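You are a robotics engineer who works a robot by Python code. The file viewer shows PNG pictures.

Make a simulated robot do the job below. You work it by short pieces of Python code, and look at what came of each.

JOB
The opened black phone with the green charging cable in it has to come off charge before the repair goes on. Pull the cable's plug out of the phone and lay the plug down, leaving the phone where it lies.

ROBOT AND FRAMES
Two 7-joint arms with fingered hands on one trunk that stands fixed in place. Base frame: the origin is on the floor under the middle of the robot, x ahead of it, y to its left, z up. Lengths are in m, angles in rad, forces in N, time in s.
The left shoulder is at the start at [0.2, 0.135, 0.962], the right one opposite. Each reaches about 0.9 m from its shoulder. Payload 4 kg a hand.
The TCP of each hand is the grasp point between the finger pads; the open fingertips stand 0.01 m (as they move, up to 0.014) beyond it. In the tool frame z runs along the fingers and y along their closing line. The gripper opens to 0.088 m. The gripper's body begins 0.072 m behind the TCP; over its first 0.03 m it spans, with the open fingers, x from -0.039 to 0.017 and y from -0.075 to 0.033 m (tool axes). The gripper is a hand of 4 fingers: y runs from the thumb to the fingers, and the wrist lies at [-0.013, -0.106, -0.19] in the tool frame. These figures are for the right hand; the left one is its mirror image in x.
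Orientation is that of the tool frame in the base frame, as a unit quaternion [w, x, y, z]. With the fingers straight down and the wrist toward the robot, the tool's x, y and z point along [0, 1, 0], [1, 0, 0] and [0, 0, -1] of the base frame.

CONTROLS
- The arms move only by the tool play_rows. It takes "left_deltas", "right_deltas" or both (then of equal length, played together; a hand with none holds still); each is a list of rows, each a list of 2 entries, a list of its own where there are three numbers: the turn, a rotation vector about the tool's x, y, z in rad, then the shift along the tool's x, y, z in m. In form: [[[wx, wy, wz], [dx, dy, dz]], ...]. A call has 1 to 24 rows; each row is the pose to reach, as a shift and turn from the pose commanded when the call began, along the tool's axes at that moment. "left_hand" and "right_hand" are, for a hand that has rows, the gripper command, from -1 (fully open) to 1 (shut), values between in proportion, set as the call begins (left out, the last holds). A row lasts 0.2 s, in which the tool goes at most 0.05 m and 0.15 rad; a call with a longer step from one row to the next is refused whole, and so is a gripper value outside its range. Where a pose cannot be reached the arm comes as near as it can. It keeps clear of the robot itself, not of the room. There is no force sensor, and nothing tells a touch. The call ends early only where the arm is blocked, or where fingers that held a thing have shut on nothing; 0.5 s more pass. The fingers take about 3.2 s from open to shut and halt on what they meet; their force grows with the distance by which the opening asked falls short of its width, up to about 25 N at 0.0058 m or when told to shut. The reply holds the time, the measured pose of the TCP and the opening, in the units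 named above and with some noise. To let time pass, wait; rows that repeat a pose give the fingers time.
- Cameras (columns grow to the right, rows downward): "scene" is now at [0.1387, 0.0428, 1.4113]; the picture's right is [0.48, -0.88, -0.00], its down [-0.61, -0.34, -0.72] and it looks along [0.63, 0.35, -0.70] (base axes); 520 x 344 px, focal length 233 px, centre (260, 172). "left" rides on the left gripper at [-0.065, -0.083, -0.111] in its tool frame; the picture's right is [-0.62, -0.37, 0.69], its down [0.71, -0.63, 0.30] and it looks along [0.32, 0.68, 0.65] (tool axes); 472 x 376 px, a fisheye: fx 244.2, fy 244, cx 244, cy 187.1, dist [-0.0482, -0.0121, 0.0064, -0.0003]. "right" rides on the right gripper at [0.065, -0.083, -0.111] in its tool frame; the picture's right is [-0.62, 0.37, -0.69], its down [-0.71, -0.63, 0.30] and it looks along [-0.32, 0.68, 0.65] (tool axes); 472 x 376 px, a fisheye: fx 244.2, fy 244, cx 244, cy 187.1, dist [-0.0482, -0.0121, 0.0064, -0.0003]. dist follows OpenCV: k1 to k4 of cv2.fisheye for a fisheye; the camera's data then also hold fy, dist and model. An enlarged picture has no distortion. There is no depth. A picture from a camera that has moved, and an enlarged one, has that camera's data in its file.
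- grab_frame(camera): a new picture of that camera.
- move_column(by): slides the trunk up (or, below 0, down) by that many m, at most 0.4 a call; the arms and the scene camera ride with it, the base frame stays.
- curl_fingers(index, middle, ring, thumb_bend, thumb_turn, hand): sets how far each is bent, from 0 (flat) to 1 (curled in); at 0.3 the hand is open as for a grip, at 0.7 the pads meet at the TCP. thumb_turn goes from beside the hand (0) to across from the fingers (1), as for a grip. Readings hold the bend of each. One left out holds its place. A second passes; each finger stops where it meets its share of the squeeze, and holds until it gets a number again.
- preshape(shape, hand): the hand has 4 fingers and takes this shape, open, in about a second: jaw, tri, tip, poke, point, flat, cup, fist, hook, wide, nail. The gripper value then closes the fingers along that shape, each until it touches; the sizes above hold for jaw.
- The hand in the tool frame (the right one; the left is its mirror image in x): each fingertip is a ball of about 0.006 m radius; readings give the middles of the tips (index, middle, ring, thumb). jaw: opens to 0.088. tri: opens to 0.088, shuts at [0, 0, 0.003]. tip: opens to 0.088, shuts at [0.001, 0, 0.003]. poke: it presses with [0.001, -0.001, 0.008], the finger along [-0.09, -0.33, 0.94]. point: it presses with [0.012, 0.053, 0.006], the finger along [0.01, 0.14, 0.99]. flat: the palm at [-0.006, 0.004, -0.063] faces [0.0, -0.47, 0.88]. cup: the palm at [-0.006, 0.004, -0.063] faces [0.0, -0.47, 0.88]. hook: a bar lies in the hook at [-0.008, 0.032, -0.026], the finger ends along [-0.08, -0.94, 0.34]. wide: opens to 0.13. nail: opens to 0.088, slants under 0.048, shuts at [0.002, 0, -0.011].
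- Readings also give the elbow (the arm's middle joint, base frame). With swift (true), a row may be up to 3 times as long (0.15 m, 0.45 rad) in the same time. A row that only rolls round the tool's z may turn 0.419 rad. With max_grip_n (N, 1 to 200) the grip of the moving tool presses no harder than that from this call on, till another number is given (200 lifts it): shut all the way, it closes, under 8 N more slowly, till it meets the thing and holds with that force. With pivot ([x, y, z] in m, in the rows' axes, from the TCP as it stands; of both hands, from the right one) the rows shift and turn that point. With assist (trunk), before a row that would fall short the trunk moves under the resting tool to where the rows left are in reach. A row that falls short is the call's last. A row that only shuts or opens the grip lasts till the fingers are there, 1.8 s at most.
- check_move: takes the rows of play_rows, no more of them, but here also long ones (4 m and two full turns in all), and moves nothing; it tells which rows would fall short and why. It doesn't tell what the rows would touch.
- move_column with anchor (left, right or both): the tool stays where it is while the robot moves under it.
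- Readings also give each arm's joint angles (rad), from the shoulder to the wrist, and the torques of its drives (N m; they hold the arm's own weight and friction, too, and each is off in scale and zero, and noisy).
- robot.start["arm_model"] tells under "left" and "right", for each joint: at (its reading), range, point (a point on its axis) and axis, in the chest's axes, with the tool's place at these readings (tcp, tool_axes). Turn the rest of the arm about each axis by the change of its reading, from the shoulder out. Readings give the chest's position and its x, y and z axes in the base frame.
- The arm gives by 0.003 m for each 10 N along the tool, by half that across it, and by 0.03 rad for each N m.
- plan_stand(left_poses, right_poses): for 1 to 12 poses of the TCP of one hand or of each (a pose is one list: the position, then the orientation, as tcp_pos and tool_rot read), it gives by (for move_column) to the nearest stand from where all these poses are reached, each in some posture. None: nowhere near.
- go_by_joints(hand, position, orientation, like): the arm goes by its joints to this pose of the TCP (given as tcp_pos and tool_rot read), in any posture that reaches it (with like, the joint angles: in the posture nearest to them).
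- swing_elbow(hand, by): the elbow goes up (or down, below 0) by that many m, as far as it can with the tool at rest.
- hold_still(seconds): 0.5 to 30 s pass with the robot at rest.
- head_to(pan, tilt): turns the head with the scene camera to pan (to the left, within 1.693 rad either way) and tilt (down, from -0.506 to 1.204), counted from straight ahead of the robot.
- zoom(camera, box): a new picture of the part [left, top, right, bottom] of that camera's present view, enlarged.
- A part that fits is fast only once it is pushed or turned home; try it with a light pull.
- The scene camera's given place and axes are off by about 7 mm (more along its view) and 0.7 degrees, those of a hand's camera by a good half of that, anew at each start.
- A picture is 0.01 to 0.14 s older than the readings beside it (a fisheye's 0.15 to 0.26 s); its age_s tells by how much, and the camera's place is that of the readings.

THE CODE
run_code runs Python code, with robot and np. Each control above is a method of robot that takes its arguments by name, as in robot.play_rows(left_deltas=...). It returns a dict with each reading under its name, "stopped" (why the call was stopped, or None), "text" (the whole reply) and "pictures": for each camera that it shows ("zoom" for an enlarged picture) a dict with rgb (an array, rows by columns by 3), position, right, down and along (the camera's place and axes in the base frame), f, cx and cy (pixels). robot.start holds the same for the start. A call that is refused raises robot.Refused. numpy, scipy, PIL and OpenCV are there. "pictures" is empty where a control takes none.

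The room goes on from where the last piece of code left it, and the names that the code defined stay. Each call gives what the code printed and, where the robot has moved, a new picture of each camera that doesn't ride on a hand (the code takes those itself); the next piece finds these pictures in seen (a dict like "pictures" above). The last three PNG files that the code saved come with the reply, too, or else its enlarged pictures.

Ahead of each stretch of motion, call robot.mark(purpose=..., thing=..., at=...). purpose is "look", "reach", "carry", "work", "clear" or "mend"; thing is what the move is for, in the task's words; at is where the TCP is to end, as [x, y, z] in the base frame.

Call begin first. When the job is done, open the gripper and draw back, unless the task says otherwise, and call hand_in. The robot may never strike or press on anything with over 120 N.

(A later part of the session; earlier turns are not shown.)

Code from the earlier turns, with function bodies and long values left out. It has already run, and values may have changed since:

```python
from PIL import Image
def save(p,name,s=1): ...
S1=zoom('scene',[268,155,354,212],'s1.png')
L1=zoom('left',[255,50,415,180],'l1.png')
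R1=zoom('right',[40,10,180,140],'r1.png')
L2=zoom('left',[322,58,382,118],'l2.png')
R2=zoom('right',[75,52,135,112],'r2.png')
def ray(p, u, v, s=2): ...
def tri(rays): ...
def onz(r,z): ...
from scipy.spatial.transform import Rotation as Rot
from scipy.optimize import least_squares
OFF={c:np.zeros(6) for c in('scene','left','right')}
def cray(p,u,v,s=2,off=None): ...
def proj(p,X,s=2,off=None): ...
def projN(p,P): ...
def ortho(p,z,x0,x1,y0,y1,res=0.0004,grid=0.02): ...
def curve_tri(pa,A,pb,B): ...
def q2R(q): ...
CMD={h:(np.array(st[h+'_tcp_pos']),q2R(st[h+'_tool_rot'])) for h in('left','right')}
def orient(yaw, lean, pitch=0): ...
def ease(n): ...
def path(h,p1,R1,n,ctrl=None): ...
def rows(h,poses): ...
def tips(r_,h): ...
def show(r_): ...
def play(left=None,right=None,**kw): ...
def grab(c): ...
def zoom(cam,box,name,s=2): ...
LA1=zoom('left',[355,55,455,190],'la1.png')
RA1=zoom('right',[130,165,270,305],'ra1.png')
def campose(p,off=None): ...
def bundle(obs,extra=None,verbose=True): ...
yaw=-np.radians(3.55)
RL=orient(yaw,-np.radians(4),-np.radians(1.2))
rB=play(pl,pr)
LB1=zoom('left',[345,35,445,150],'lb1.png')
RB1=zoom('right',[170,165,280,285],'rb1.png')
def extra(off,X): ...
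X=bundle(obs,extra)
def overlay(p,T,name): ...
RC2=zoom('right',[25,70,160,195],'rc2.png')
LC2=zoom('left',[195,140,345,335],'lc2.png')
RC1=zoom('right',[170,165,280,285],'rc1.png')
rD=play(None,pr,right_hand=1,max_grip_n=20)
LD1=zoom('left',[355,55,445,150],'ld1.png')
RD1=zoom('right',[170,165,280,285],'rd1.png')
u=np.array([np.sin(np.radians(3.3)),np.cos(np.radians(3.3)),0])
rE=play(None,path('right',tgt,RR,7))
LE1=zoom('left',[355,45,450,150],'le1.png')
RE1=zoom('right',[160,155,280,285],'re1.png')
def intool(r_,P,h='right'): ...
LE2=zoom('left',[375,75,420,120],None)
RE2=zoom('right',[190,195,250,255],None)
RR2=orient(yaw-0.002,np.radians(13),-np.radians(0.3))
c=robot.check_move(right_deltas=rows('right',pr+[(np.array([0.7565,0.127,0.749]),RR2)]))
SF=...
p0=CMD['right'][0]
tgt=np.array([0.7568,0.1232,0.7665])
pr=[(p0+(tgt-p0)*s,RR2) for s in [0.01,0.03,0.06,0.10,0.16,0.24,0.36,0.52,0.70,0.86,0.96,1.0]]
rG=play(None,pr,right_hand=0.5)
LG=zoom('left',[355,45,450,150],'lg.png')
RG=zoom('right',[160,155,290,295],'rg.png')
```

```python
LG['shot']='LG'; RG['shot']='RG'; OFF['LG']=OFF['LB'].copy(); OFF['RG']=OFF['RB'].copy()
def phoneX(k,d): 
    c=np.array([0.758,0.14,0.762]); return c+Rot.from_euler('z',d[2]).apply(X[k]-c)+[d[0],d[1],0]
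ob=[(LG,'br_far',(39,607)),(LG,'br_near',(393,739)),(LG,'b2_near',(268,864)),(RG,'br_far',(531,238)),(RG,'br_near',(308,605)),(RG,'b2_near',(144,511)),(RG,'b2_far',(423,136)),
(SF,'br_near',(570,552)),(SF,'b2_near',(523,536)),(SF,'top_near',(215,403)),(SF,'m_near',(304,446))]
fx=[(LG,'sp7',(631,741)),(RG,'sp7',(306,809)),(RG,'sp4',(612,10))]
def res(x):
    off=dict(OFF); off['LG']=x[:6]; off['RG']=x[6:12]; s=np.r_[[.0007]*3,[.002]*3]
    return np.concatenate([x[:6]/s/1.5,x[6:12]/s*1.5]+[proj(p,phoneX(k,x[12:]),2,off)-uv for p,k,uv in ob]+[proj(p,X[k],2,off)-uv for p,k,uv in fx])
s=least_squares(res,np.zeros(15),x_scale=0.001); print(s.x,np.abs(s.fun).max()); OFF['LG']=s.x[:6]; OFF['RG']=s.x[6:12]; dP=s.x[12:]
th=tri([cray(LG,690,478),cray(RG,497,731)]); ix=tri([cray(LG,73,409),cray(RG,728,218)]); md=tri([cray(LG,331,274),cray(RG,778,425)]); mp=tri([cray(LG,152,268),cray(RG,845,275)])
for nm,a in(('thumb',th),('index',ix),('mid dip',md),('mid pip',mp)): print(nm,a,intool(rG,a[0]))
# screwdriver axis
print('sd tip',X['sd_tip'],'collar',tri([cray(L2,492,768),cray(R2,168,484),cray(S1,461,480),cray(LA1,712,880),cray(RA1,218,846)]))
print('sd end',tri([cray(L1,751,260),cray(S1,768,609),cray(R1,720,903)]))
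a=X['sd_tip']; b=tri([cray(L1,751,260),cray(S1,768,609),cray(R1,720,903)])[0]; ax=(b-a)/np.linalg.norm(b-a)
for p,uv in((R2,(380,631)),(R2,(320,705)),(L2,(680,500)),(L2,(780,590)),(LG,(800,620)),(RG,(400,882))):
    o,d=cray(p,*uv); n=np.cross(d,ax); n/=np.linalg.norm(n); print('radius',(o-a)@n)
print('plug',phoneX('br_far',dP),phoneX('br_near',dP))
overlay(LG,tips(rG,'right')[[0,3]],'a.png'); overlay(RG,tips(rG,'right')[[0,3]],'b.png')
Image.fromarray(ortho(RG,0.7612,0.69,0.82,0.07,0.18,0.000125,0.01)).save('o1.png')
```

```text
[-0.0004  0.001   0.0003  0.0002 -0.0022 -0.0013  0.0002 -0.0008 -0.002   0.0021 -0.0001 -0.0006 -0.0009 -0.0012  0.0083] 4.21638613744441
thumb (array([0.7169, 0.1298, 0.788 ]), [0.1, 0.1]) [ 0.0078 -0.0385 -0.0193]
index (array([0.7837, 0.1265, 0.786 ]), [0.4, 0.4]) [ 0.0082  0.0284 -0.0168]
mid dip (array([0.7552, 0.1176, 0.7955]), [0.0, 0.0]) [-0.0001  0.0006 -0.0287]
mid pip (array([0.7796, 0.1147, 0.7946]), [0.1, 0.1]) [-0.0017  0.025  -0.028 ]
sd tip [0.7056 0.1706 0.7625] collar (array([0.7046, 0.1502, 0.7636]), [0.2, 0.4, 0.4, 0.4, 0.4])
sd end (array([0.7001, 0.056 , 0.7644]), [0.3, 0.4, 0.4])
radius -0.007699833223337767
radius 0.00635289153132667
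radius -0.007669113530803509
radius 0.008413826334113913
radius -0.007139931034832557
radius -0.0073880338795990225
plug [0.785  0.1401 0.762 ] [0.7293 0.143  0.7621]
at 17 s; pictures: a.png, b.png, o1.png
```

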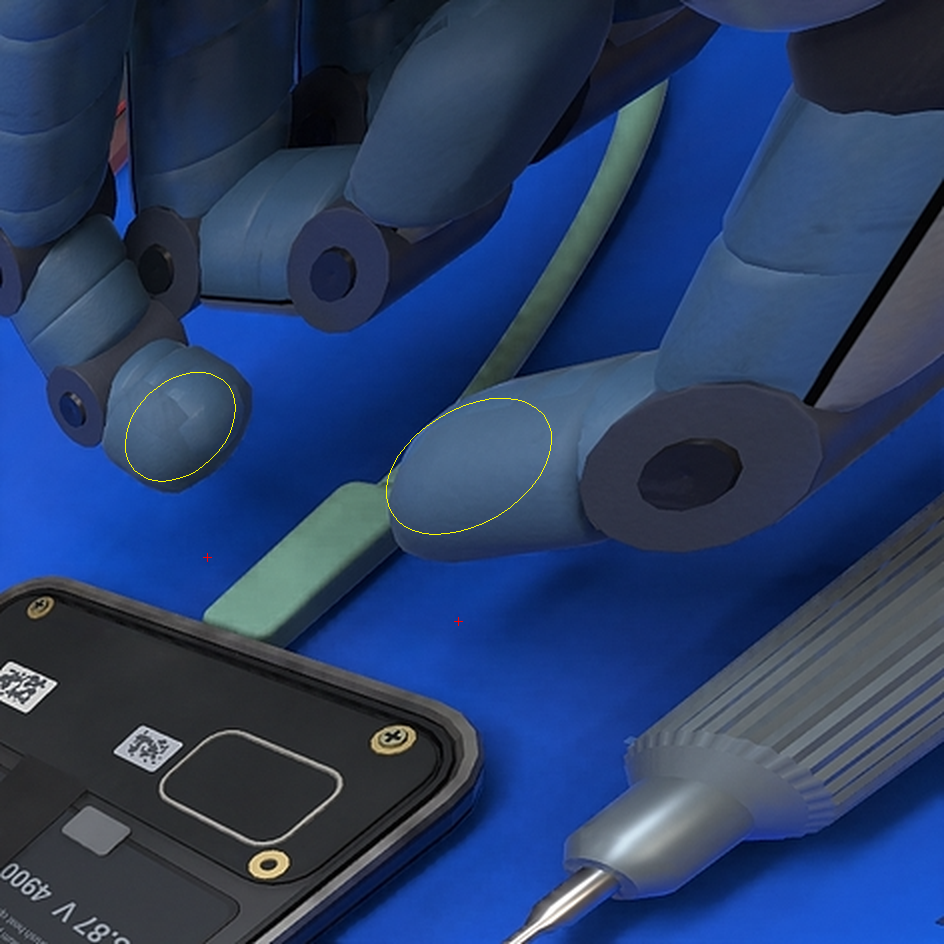

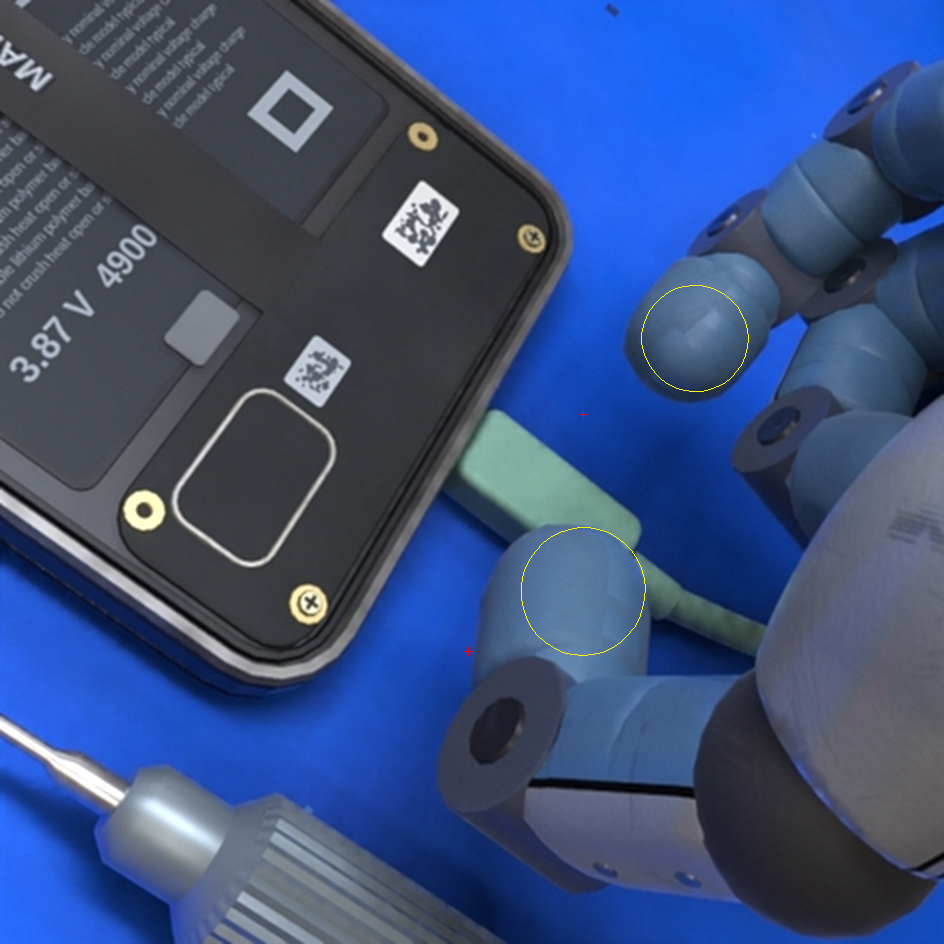

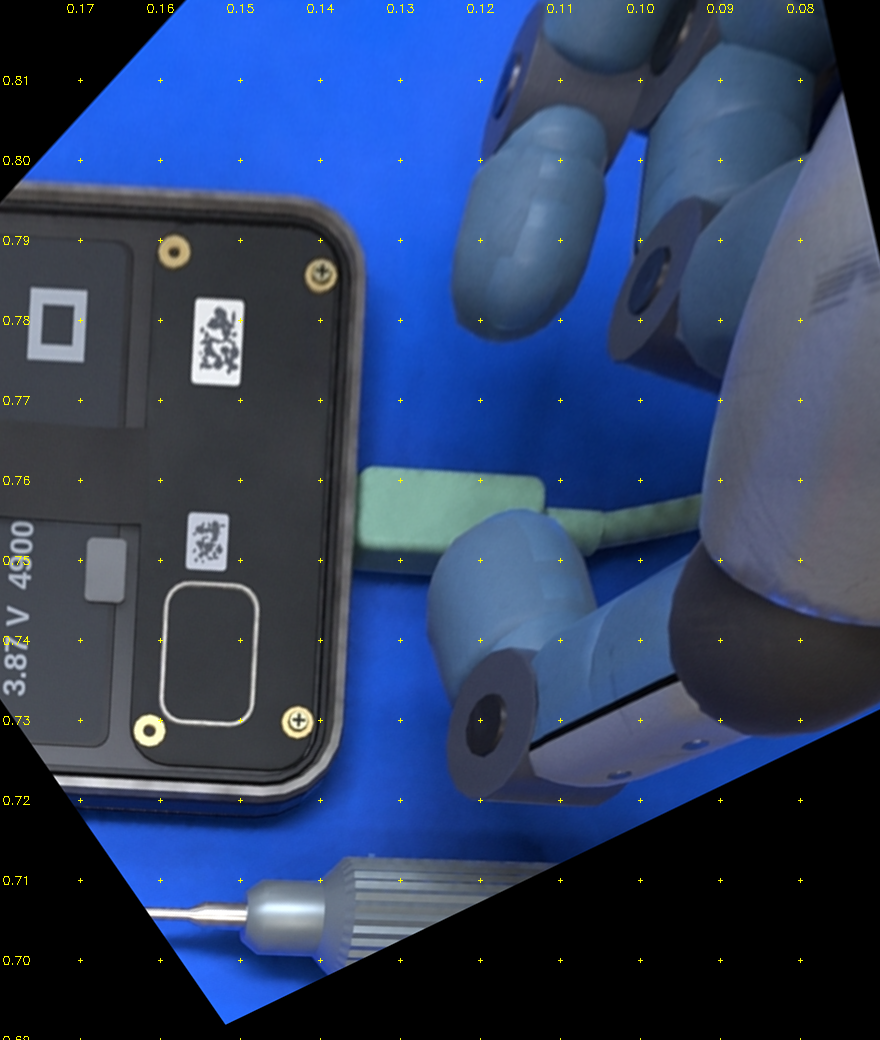

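```python
tgt=CMD['right'][0]+[0.0013,0.0018,-0.0186]
robot.mark(purpose='reach',thing="the cable's plug",at=[0.7565,0.126,0.749])
rH=play(None,path('right',tgt,RR2,4,ctrl=tgt+[0,0,0.011]),right_hand=0.63)
LH=zoom('left',[360,55,450,150],'lh.png'); RH=zoom('right',[160,155,290,295],'rh.png'); SH=zoom('scene',[255,135,355,205],'sh.png')
```

```text
t 18.3 stopped None chest [0.2019, 0.0004, 0.9617]
left [0.765  0.2596 0.7652] err mm [-0.2 -1.1  2.6] rot err [-0.0032 -0.0009  0.0019] w 0.0696 [0.39, 0.38, 0.42, 0.39, 0.98]
  tips tool [[-0.0056, 0.0396, 0.0039], [0.009, 0.0422, 0.0034], [0.0232, 0.0368, -0.0001], [-0.0005, -0.0407, 0.0024]]
  tips base [[0.8042, 0.2514, 0.7626], [0.8077, 0.2658, 0.7621], [0.8031, 0.2805, 0.7644], [0.7244, 0.2614, 0.7619]]
  tq [0.44, -15.03, 1.99, -3.24, 0.08, -0.04, 0.09] q [0.686, 0.817, 0.482, 1.799, -1.925, -0.016, 1.447]
right [0.7567 0.1253 0.7488] err mm [-1.4  0.3  0.9] rot err [ 0.003  -0.0019  0.0005] w 0.0154 [0.72, 0.93, 0.95, 0.5, 1.0]
  tips tool [[0.0016, 0.0134, -0.0103], [-0.0063, -0.0028, -0.039], [-0.021, -0.0063, -0.0452], [0.0021, -0.0146, -0.0117]]
  tips base [[0.77, 0.1237, 0.7593], [0.7527, 0.1105, 0.7853], [0.7482, 0.095, 0.788], [0.742, 0.1256, 0.7606]]
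  tq [-0.67, -16.81, -0.71, -3.86, 0.08, -0.49, 0.1] q [-0.532, 0.826, -0.124, 1.749, 0.613, -0.119, -0.014]
lh.png [0.6751 0.2062 0.8813] [ 0.7133  0.2318 -0.6614] 469.9 0.21
rh.png [0.6762 0.1695 0.8718] [ 0.6746 -0.2093 -0.7079] 732.3 0.199
sh.png [0.1392 0.0432 1.4113] [ 0.6278  0.3473 -0.6966] 1144.3 0.021
at 18 s; pictures: scene, lh.png, rh.png, sh.png
```

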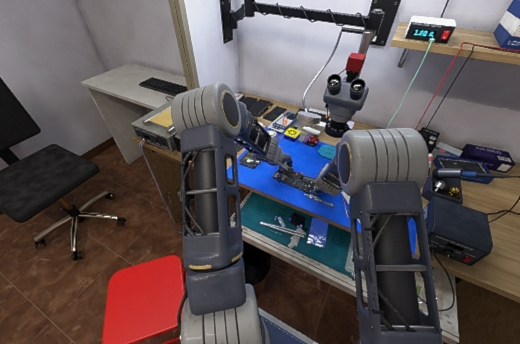

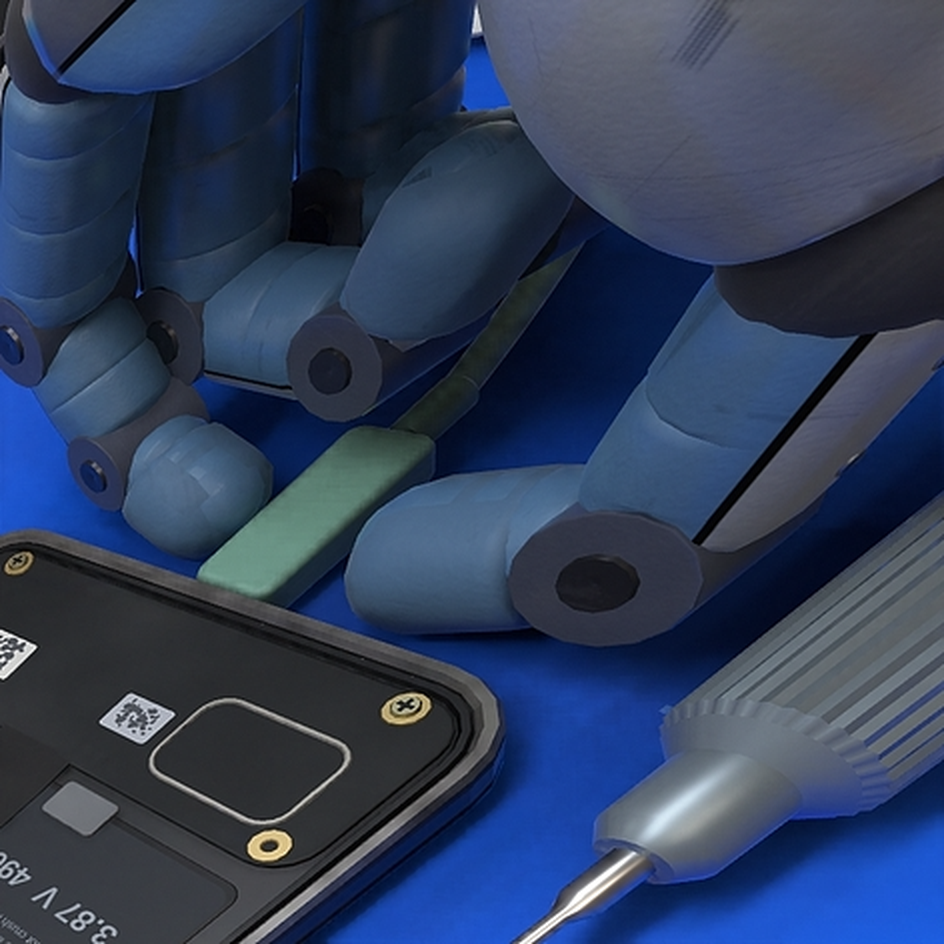

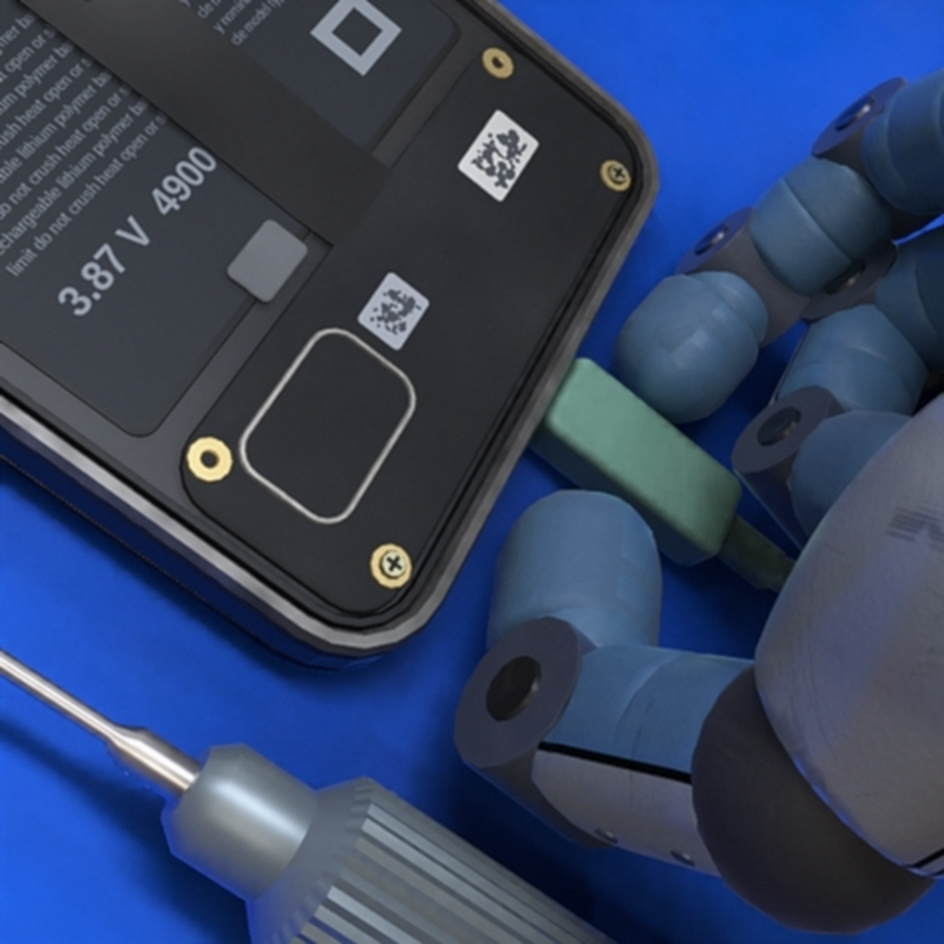

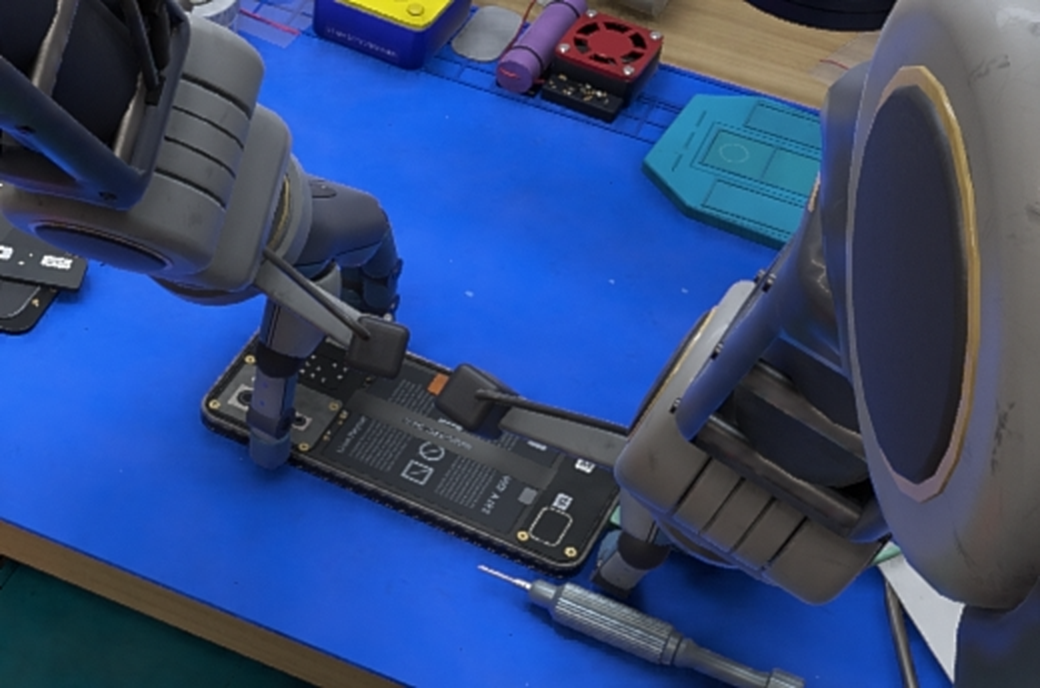

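```python
tgt=CMD['right'][0]+[-0.0002,0,-0.0022]
rI=play(None,path('right',tgt,RR2,1))
LI=zoom('left',[360,55,450,150],'li.png'); RI=zoom('right',[160,155,290,295],'ri.png')
```

```text
t 18.8 stopped None chest [0.2018, 0.0004, 0.9618]
left [0.7649 0.2596 0.7652] err mm [-0.3 -1.1  2.6] rot err [-0.0032 -0.0009  0.0019] w 0.0696 [0.39, 0.38, 0.42, 0.39, 0.98]
  tips tool [[-0.0056, 0.0396, 0.0039], [0.009, 0.0422, 0.0034], [0.0232, 0.0368, -0.0001], [-0.0005, -0.0407, 0.0024]]
  tips base [[0.8041, 0.2514, 0.7626], [0.8076, 0.2658, 0.7621], [0.803, 0.2805, 0.7644], [0.7243, 0.2614, 0.7619]]
  tq [0.29, -14.78, 2.29, -3.15, 0.06, -0.04, 0.09] q [0.686, 0.817, 0.482, 1.799, -1.925, -0.016, 1.447]
right [0.7577 0.1251 0.7487] err mm [-0.2  0.1  3. ] rot err [ 0.003  -0.0019  0.0005] w 0.0161 [0.72, 0.93, 0.95, 0.5, 1.0]
  tips tool [[0.0016, 0.0134, -0.0103], [-0.0063, -0.0028, -0.039], [-0.021, -0.0063, -0.0452], [0.0029, -0.0149, -0.0118]]
  tips base [[0.771, 0.1235, 0.7592], [0.7537, 0.1103, 0.7852], [0.7492, 0.0948, 0.7879], [0.7428, 0.1262, 0.7607]]
  tq [0.61, -15.27, -0.9, -3.02, -0.1, -0.32, 0.01] q [-0.531, 0.827, -0.122, 1.747, 0.611, -0.12, -0.014]
li.png [0.6751 0.2062 0.8813] [ 0.7134  0.2318 -0.6613] 469.9 0.227
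ri.png [0.677  0.1688 0.871 ] [ 0.6748 -0.2102 -0.7074] 732.3 0.183
at 19 s; pictures: scene, li.png, ri.png
```

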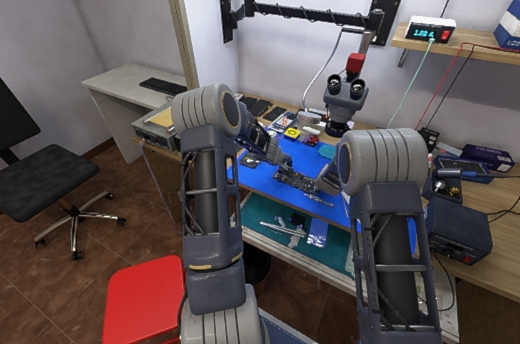

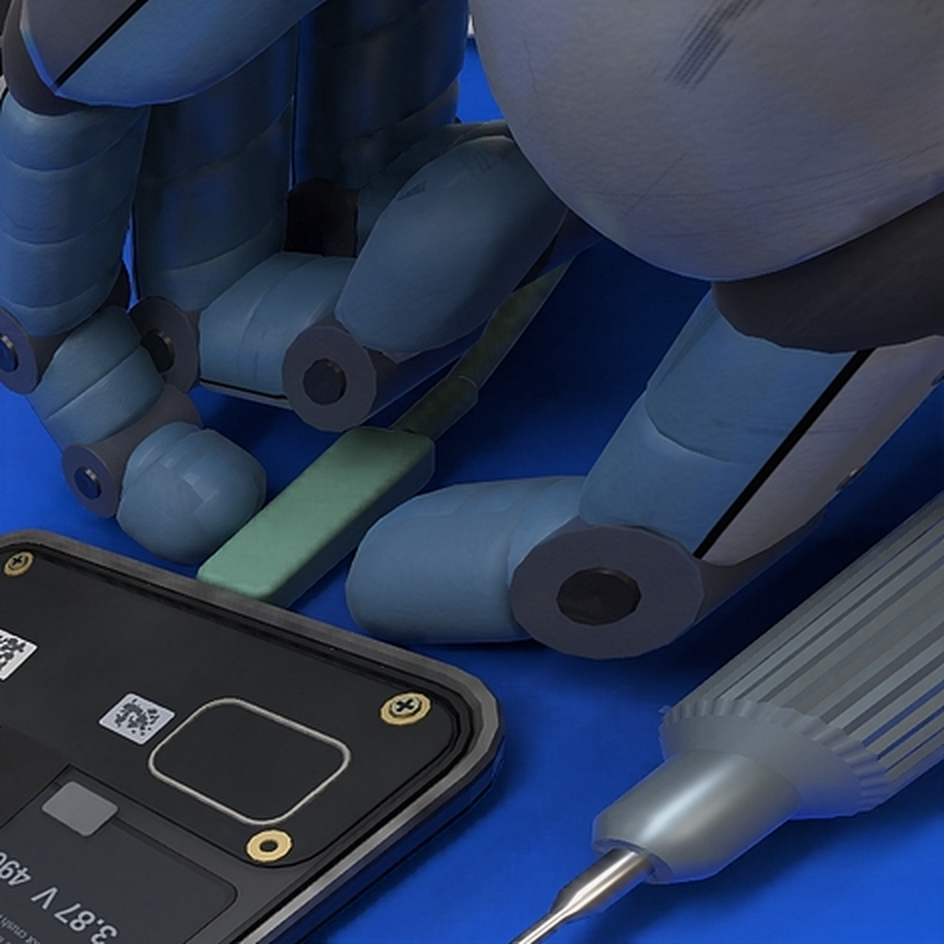

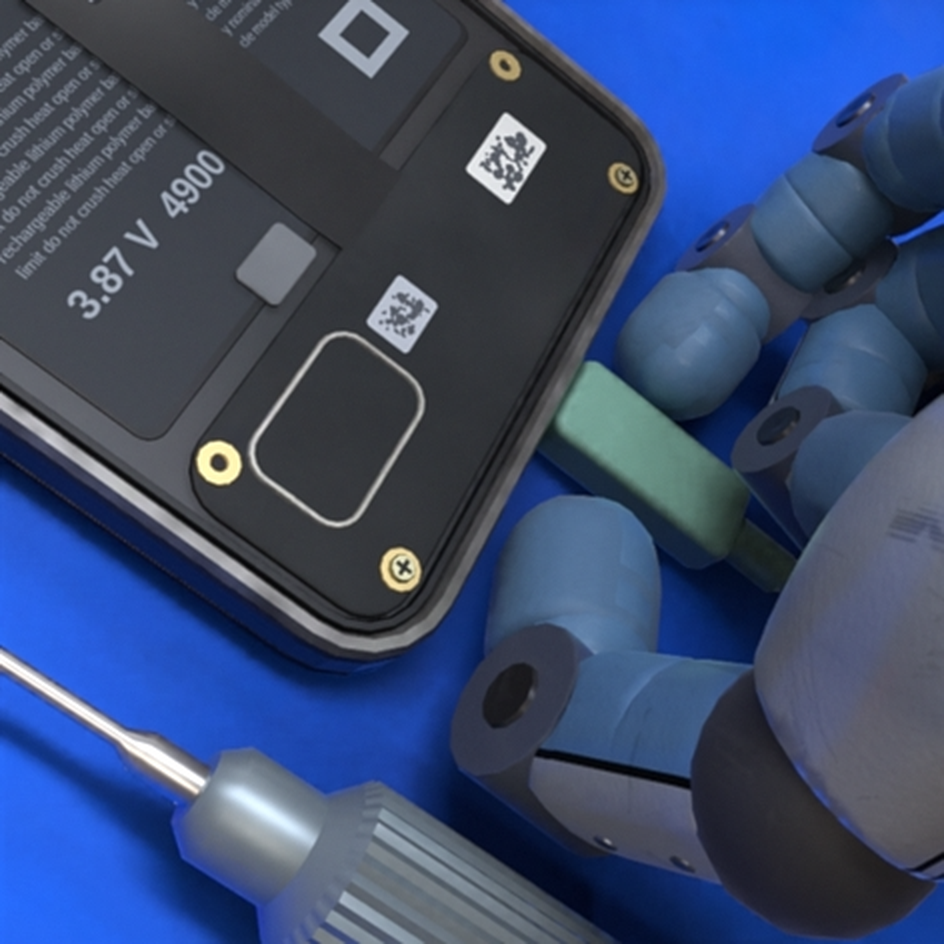

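```python
rJ=play(None,[CMD['right']]*2,right_hand=1,max_grip_n=16)
LJ=zoom('left',[360,55,450,150],'lj.png'); RJ=zoom('right',[160,155,290,295],'rj.png')
```

```text
t 20.7 stopped None chest [0.2019, 0.0004, 0.9617]
left [0.765  0.2595 0.7653] err mm [-0.2 -1.2  2.7] rot err [-0.0032 -0.0037  0.002 ] w 0.0696 [0.39, 0.38, 0.42, 0.39, 0.98]
  tips tool [[-0.0056, 0.0396, 0.0039], [0.009, 0.0422, 0.0034], [0.0232, 0.0368, -0.0001], [-0.0005, -0.0407, 0.0024]]
  tips base [[0.8043, 0.2513, 0.7628], [0.8077, 0.2657, 0.7623], [0.8031, 0.2804, 0.7646], [0.7244, 0.2613, 0.7619]]
  tq [0.45, -15.09, 2.14, -3.08, 0.08, -0.06, 0.08] q [0.684, 0.817, 0.482, 1.799, -1.925, -0.016, 1.447]
right [0.7577 0.1248 0.7471] err mm [-0.2 -0.2  1.4] rot err [0.0031 0.0009 0.0008] w 0.0082 [0.74, 0.98, 0.99, 0.5, 1.0]
  tips tool [[0.0032, 0.0094, -0.0107], [-0.0072, -0.0032, -0.0452], [-0.0205, -0.0065, -0.052], [0.0029, -0.0088, -0.013]]
  tips base [[0.7671, 0.1249, 0.7583], [0.7532, 0.1077, 0.7895], [0.749, 0.0935, 0.793], [0.7489, 0.1252, 0.7604]]
  tq [-0.27, -15.34, -0.77, -3.13, -0.03, -0.11, -0.03] q [-0.532, 0.829, -0.124, 1.747, 0.613, -0.119, -0.014]
lj.png [0.6751 0.2062 0.8814] [ 0.7134  0.2316 -0.6614] 469.9 0.229
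rj.png [0.6769 0.17   0.8694] [ 0.674  -0.2122 -0.7077] 732.3 0.184
at 21 s; pictures: scene, lj.png, rj.png
```

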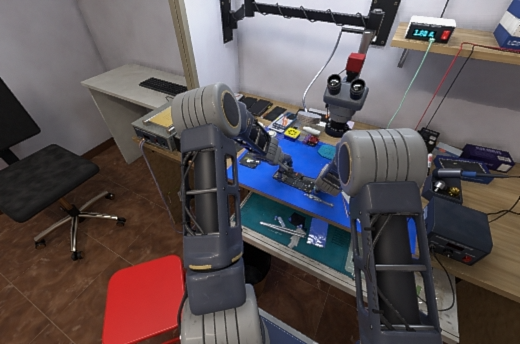

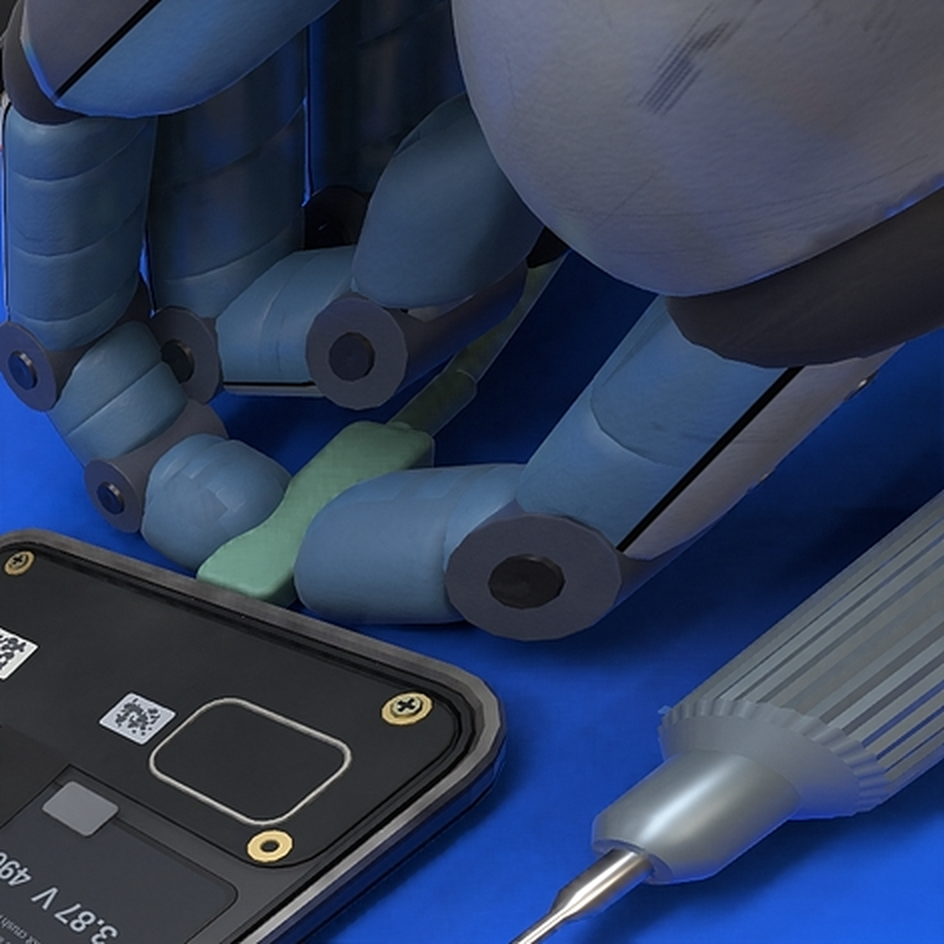

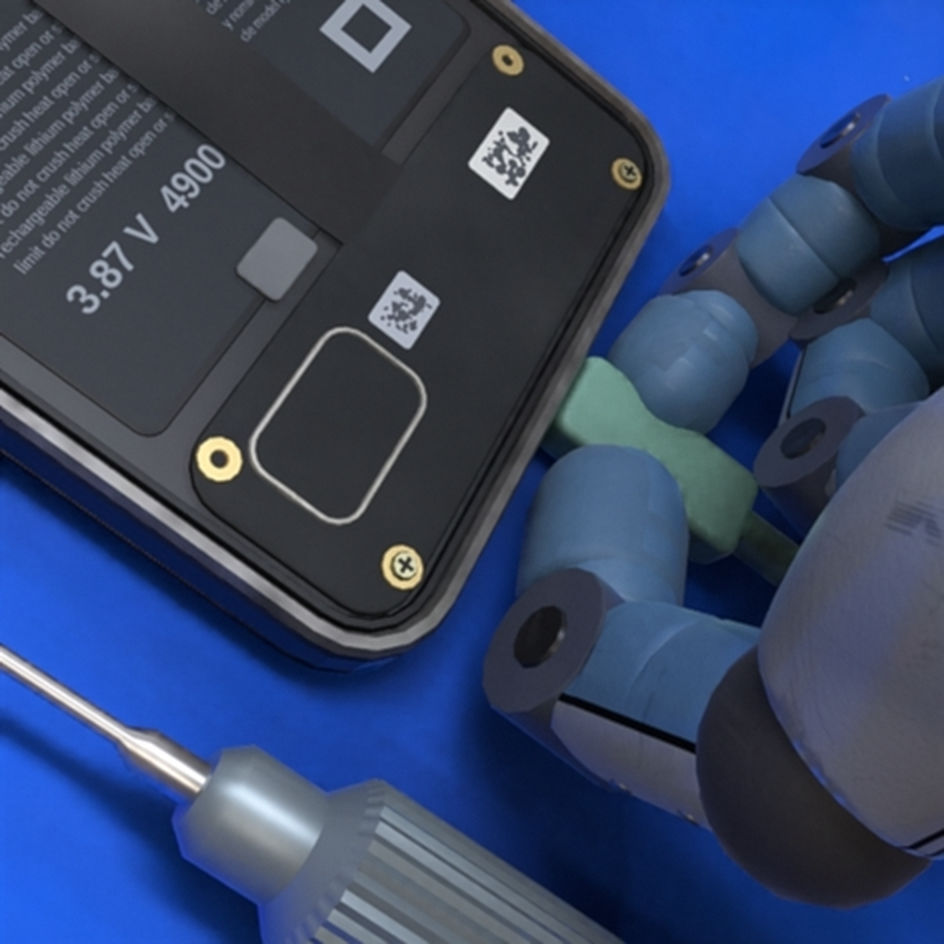

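```python
tgt=CMD['right'][0]-0.007*u
robot.mark(purpose='work',thing="pull the cable's plug out of the phone",at=(CMD['right'][0]-0.02*u+[0,0,0.0014]).tolist())
rK=play(None,path('right',tgt,RR2,3),max_grip_n=20)
LK=zoom('left',[360,55,450,150],'lk.png'); RK=zoom('right',[160,155,290,295],'rk.png'); SK=zoom('scene',[255,135,355,205],'sk.png')
```

```text
t 21.7 stopped None chest [0.2019, 0.0006, 0.9617]
left [0.765  0.2601 0.766 ] err mm [-0.2 -0.6  3.4] rot err [-0.0032 -0.0038 -0.0009] w 0.0691 [0.39, 0.38, 0.42, 0.39, 0.98]
  tips tool [[-0.006, 0.039, 0.0036], [0.0088, 0.0405, 0.0024], [0.0232, 0.0368, -0.0001], [-0.0013, -0.0411, 0.0033]]
  tips base [[0.8036, 0.2514, 0.7638], [0.806, 0.2661, 0.764], [0.8032, 0.2809, 0.7653], [0.724, 0.2611, 0.7618]]
  tq [1.55, -14.37, 1.06, -3.07, -0.04, 0.49, 0.02] q [0.691, 0.819, 0.49, 1.801, -1.925, -0.012, 1.443]
right [0.7568 0.1228 0.7471] err mm [-0.6971  4.7884  1.4   ] rot err [ 0.0044 -0.0012  0.0063] w 0.0074 [0.74, 1.0, 1.0, 0.5, 1.0]
  tips tool [[0.0024, 0.0089, -0.0112], [-0.0073, -0.0019, -0.0491], [-0.0207, -0.0038, -0.0551], [0.0024, -0.008, -0.0125]]
  tips base [[0.7656, 0.1221, 0.7586], [0.7536, 0.1046, 0.7932], [0.7508, 0.0903, 0.796], [0.7487, 0.1227, 0.7598]]
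  tq [3.73, -14.77, -3.67, -1.44, -0.04, -0.35, -0.19] q [-0.513, 0.826, -0.105, 1.756, 0.597, -0.127, -0.016]
lk.png [0.6743 0.2073 0.8806] [ 0.7147  0.2288 -0.661 ] 469.9 0.213
rk.png [0.6747 0.1668 0.8697] [ 0.6761 -0.2068 -0.7072] 732.3 0.201
sk.png [0.1391 0.0434 1.4113] [ 0.6278  0.3473 -0.6966] 1144.3 0.023
at 22 s; pictures: scene, lk.png, rk.png, sk.png
```

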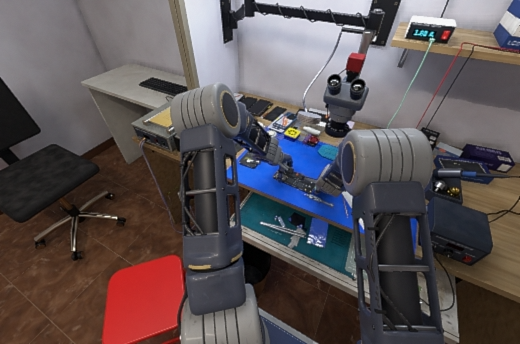

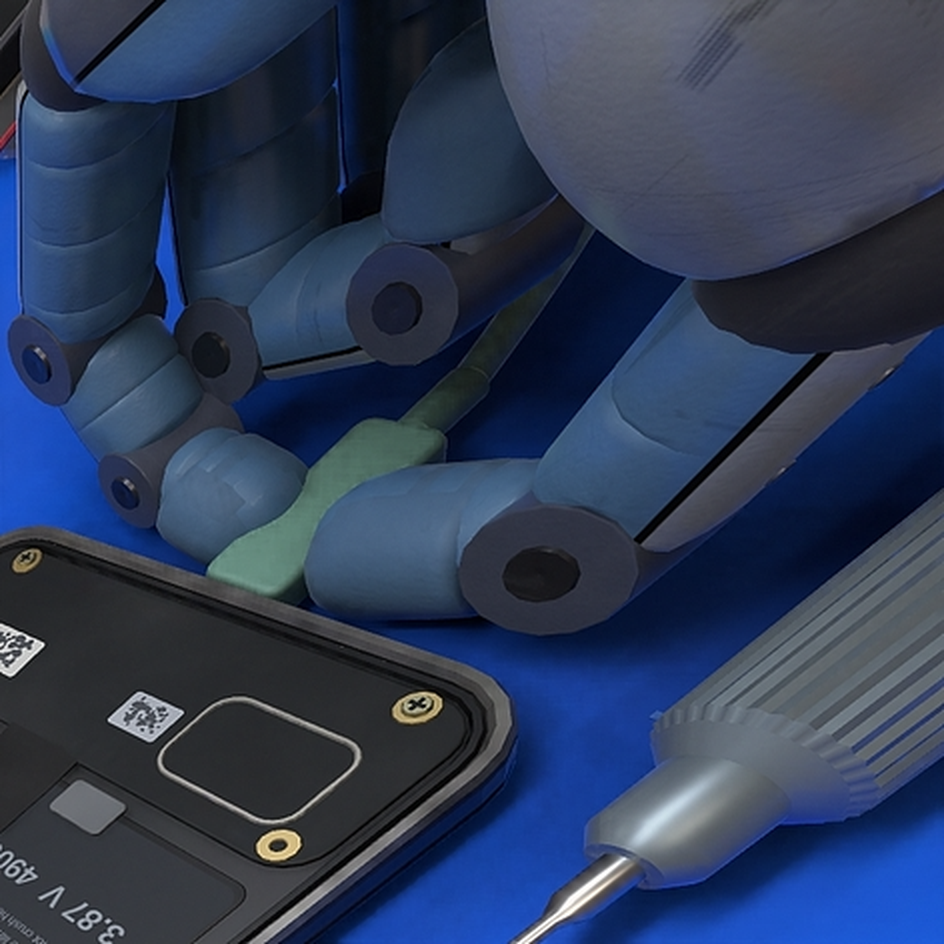

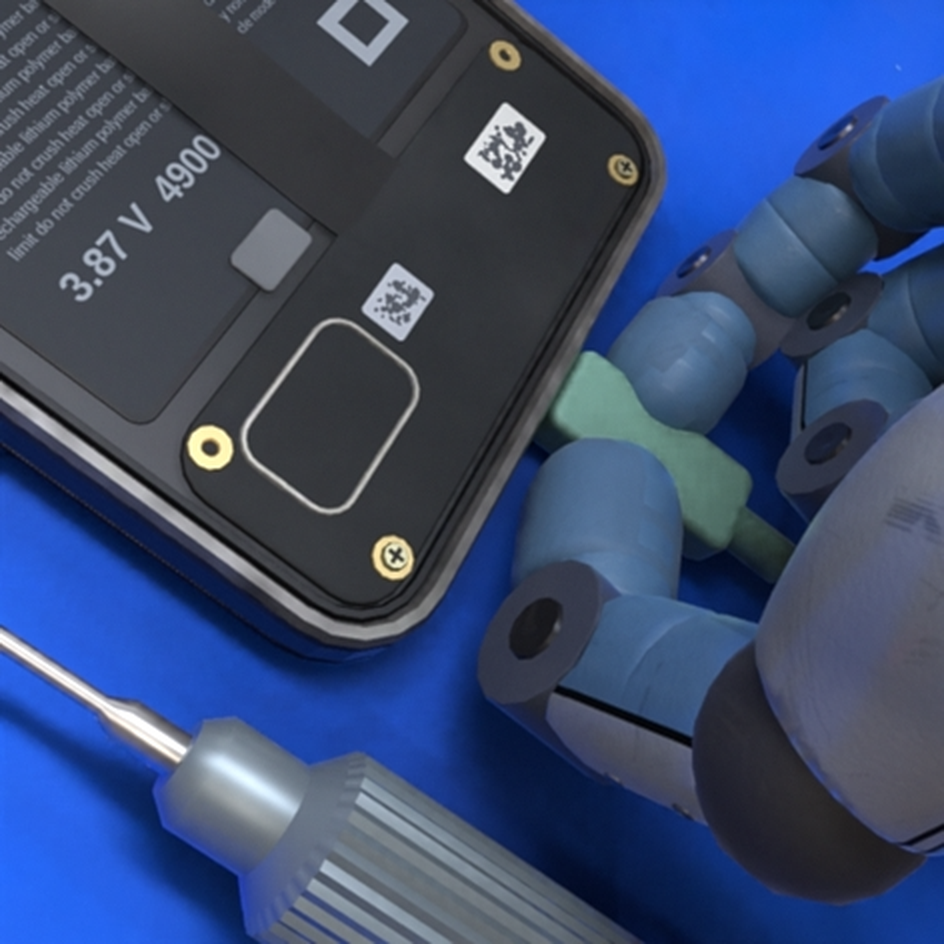

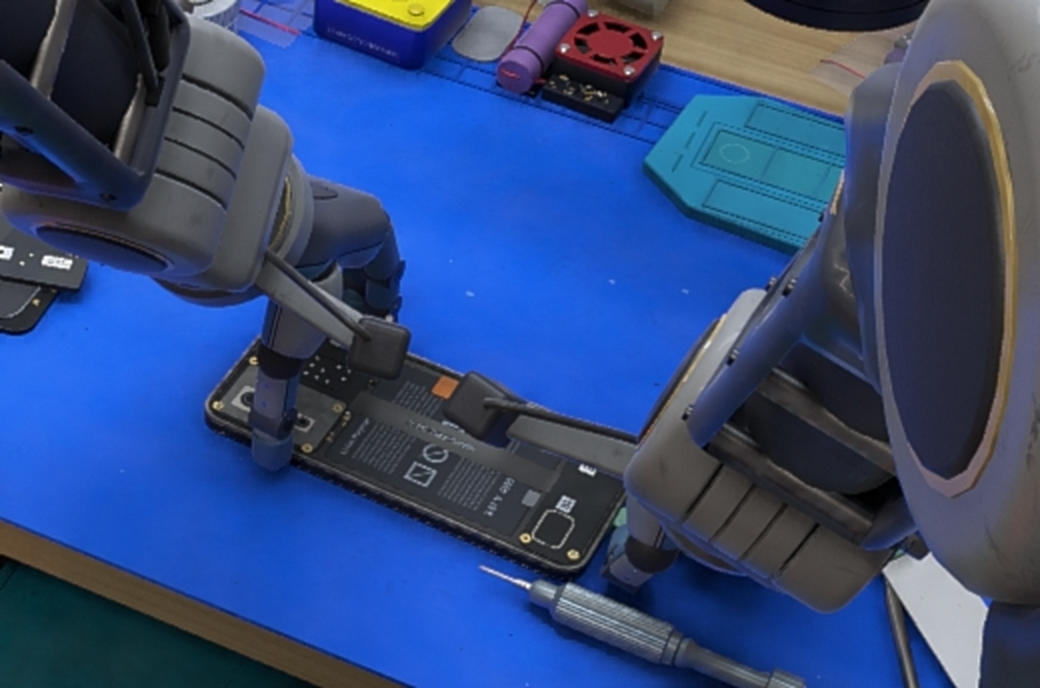

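```python
tgt=CMD['right'][0]-0.007*u
pl=path('left',CMD['left'][0]+[0,0,-0.0025],RL,2); pl+= [pl[-1]]*2
rL=play(pl,path('right',tgt,RR2,4))
LL=zoom('left',[360,55,450,150],'ll.png'); RL_=zoom('right',[160,155,290,295],'rl.png'); SL=zoom('scene',[255,135,355,205],'sl.png')
```

```text
t 22.7 stopped None chest [0.2018, 0.0005, 0.9617]
left [0.7655 0.2584 0.7651] err mm [ 0.3 -2.3  5. ] rot err [-0.009  -0.0065 -0.0023] w 0.0693 [0.39, 0.38, 0.42, 0.39, 0.98]
  tips tool [[-0.006, 0.039, 0.0036], [0.0088, 0.0405, 0.0024], [0.0232, 0.0368, -0.0001], [-0.0022, -0.0407, 0.0034]]
  tips base [[0.8041, 0.2496, 0.7631], [0.8065, 0.2644, 0.7632], [0.8037, 0.2791, 0.7644], [0.7248, 0.2585, 0.7607]]
  tq [2.89, -13.63, -1.02, -3.15, 0.02, 1.18, -0.03] q [0.705, 0.827, 0.513, 1.801, -1.929, 0.0, 1.436]
right [0.7546 0.1168 0.7481] err mm [-2.4941  5.7768  2.4   ] rot err [0.003  0.0003 0.0065] w 0.0067 [0.74, 1.0, 1.0, 0.51, 1.0]
  tips tool [[0.0024, 0.0089, -0.0112], [-0.0073, -0.0019, -0.0491], [-0.0207, -0.0038, -0.0551], [0.0049, -0.0077, -0.0113]]
  tips base [[0.7634, 0.1161, 0.7596], [0.7514, 0.0987, 0.7942], [0.7487, 0.0844, 0.797], [0.747, 0.1194, 0.7602]]
  tq [5.62, -15.6, -5.65, -0.58, 0.02, -0.46, -0.22] q [-0.49, 0.819, -0.086, 1.768, 0.583, -0.138, -0.017]
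ll.png [0.6753 0.2058 0.8806] [ 0.7179  0.2261 -0.6584] 469.9 0.23
rl.png [0.6743 0.1601 0.8704] [ 0.6768 -0.2058 -0.7068] 732.3 0.186
sl.png [0.139  0.0433 1.4114] [ 0.6278  0.3473 -0.6966] 1144.3 0.041
at 23 s; pictures: scene, ll.png, rl.png, sl.png
```

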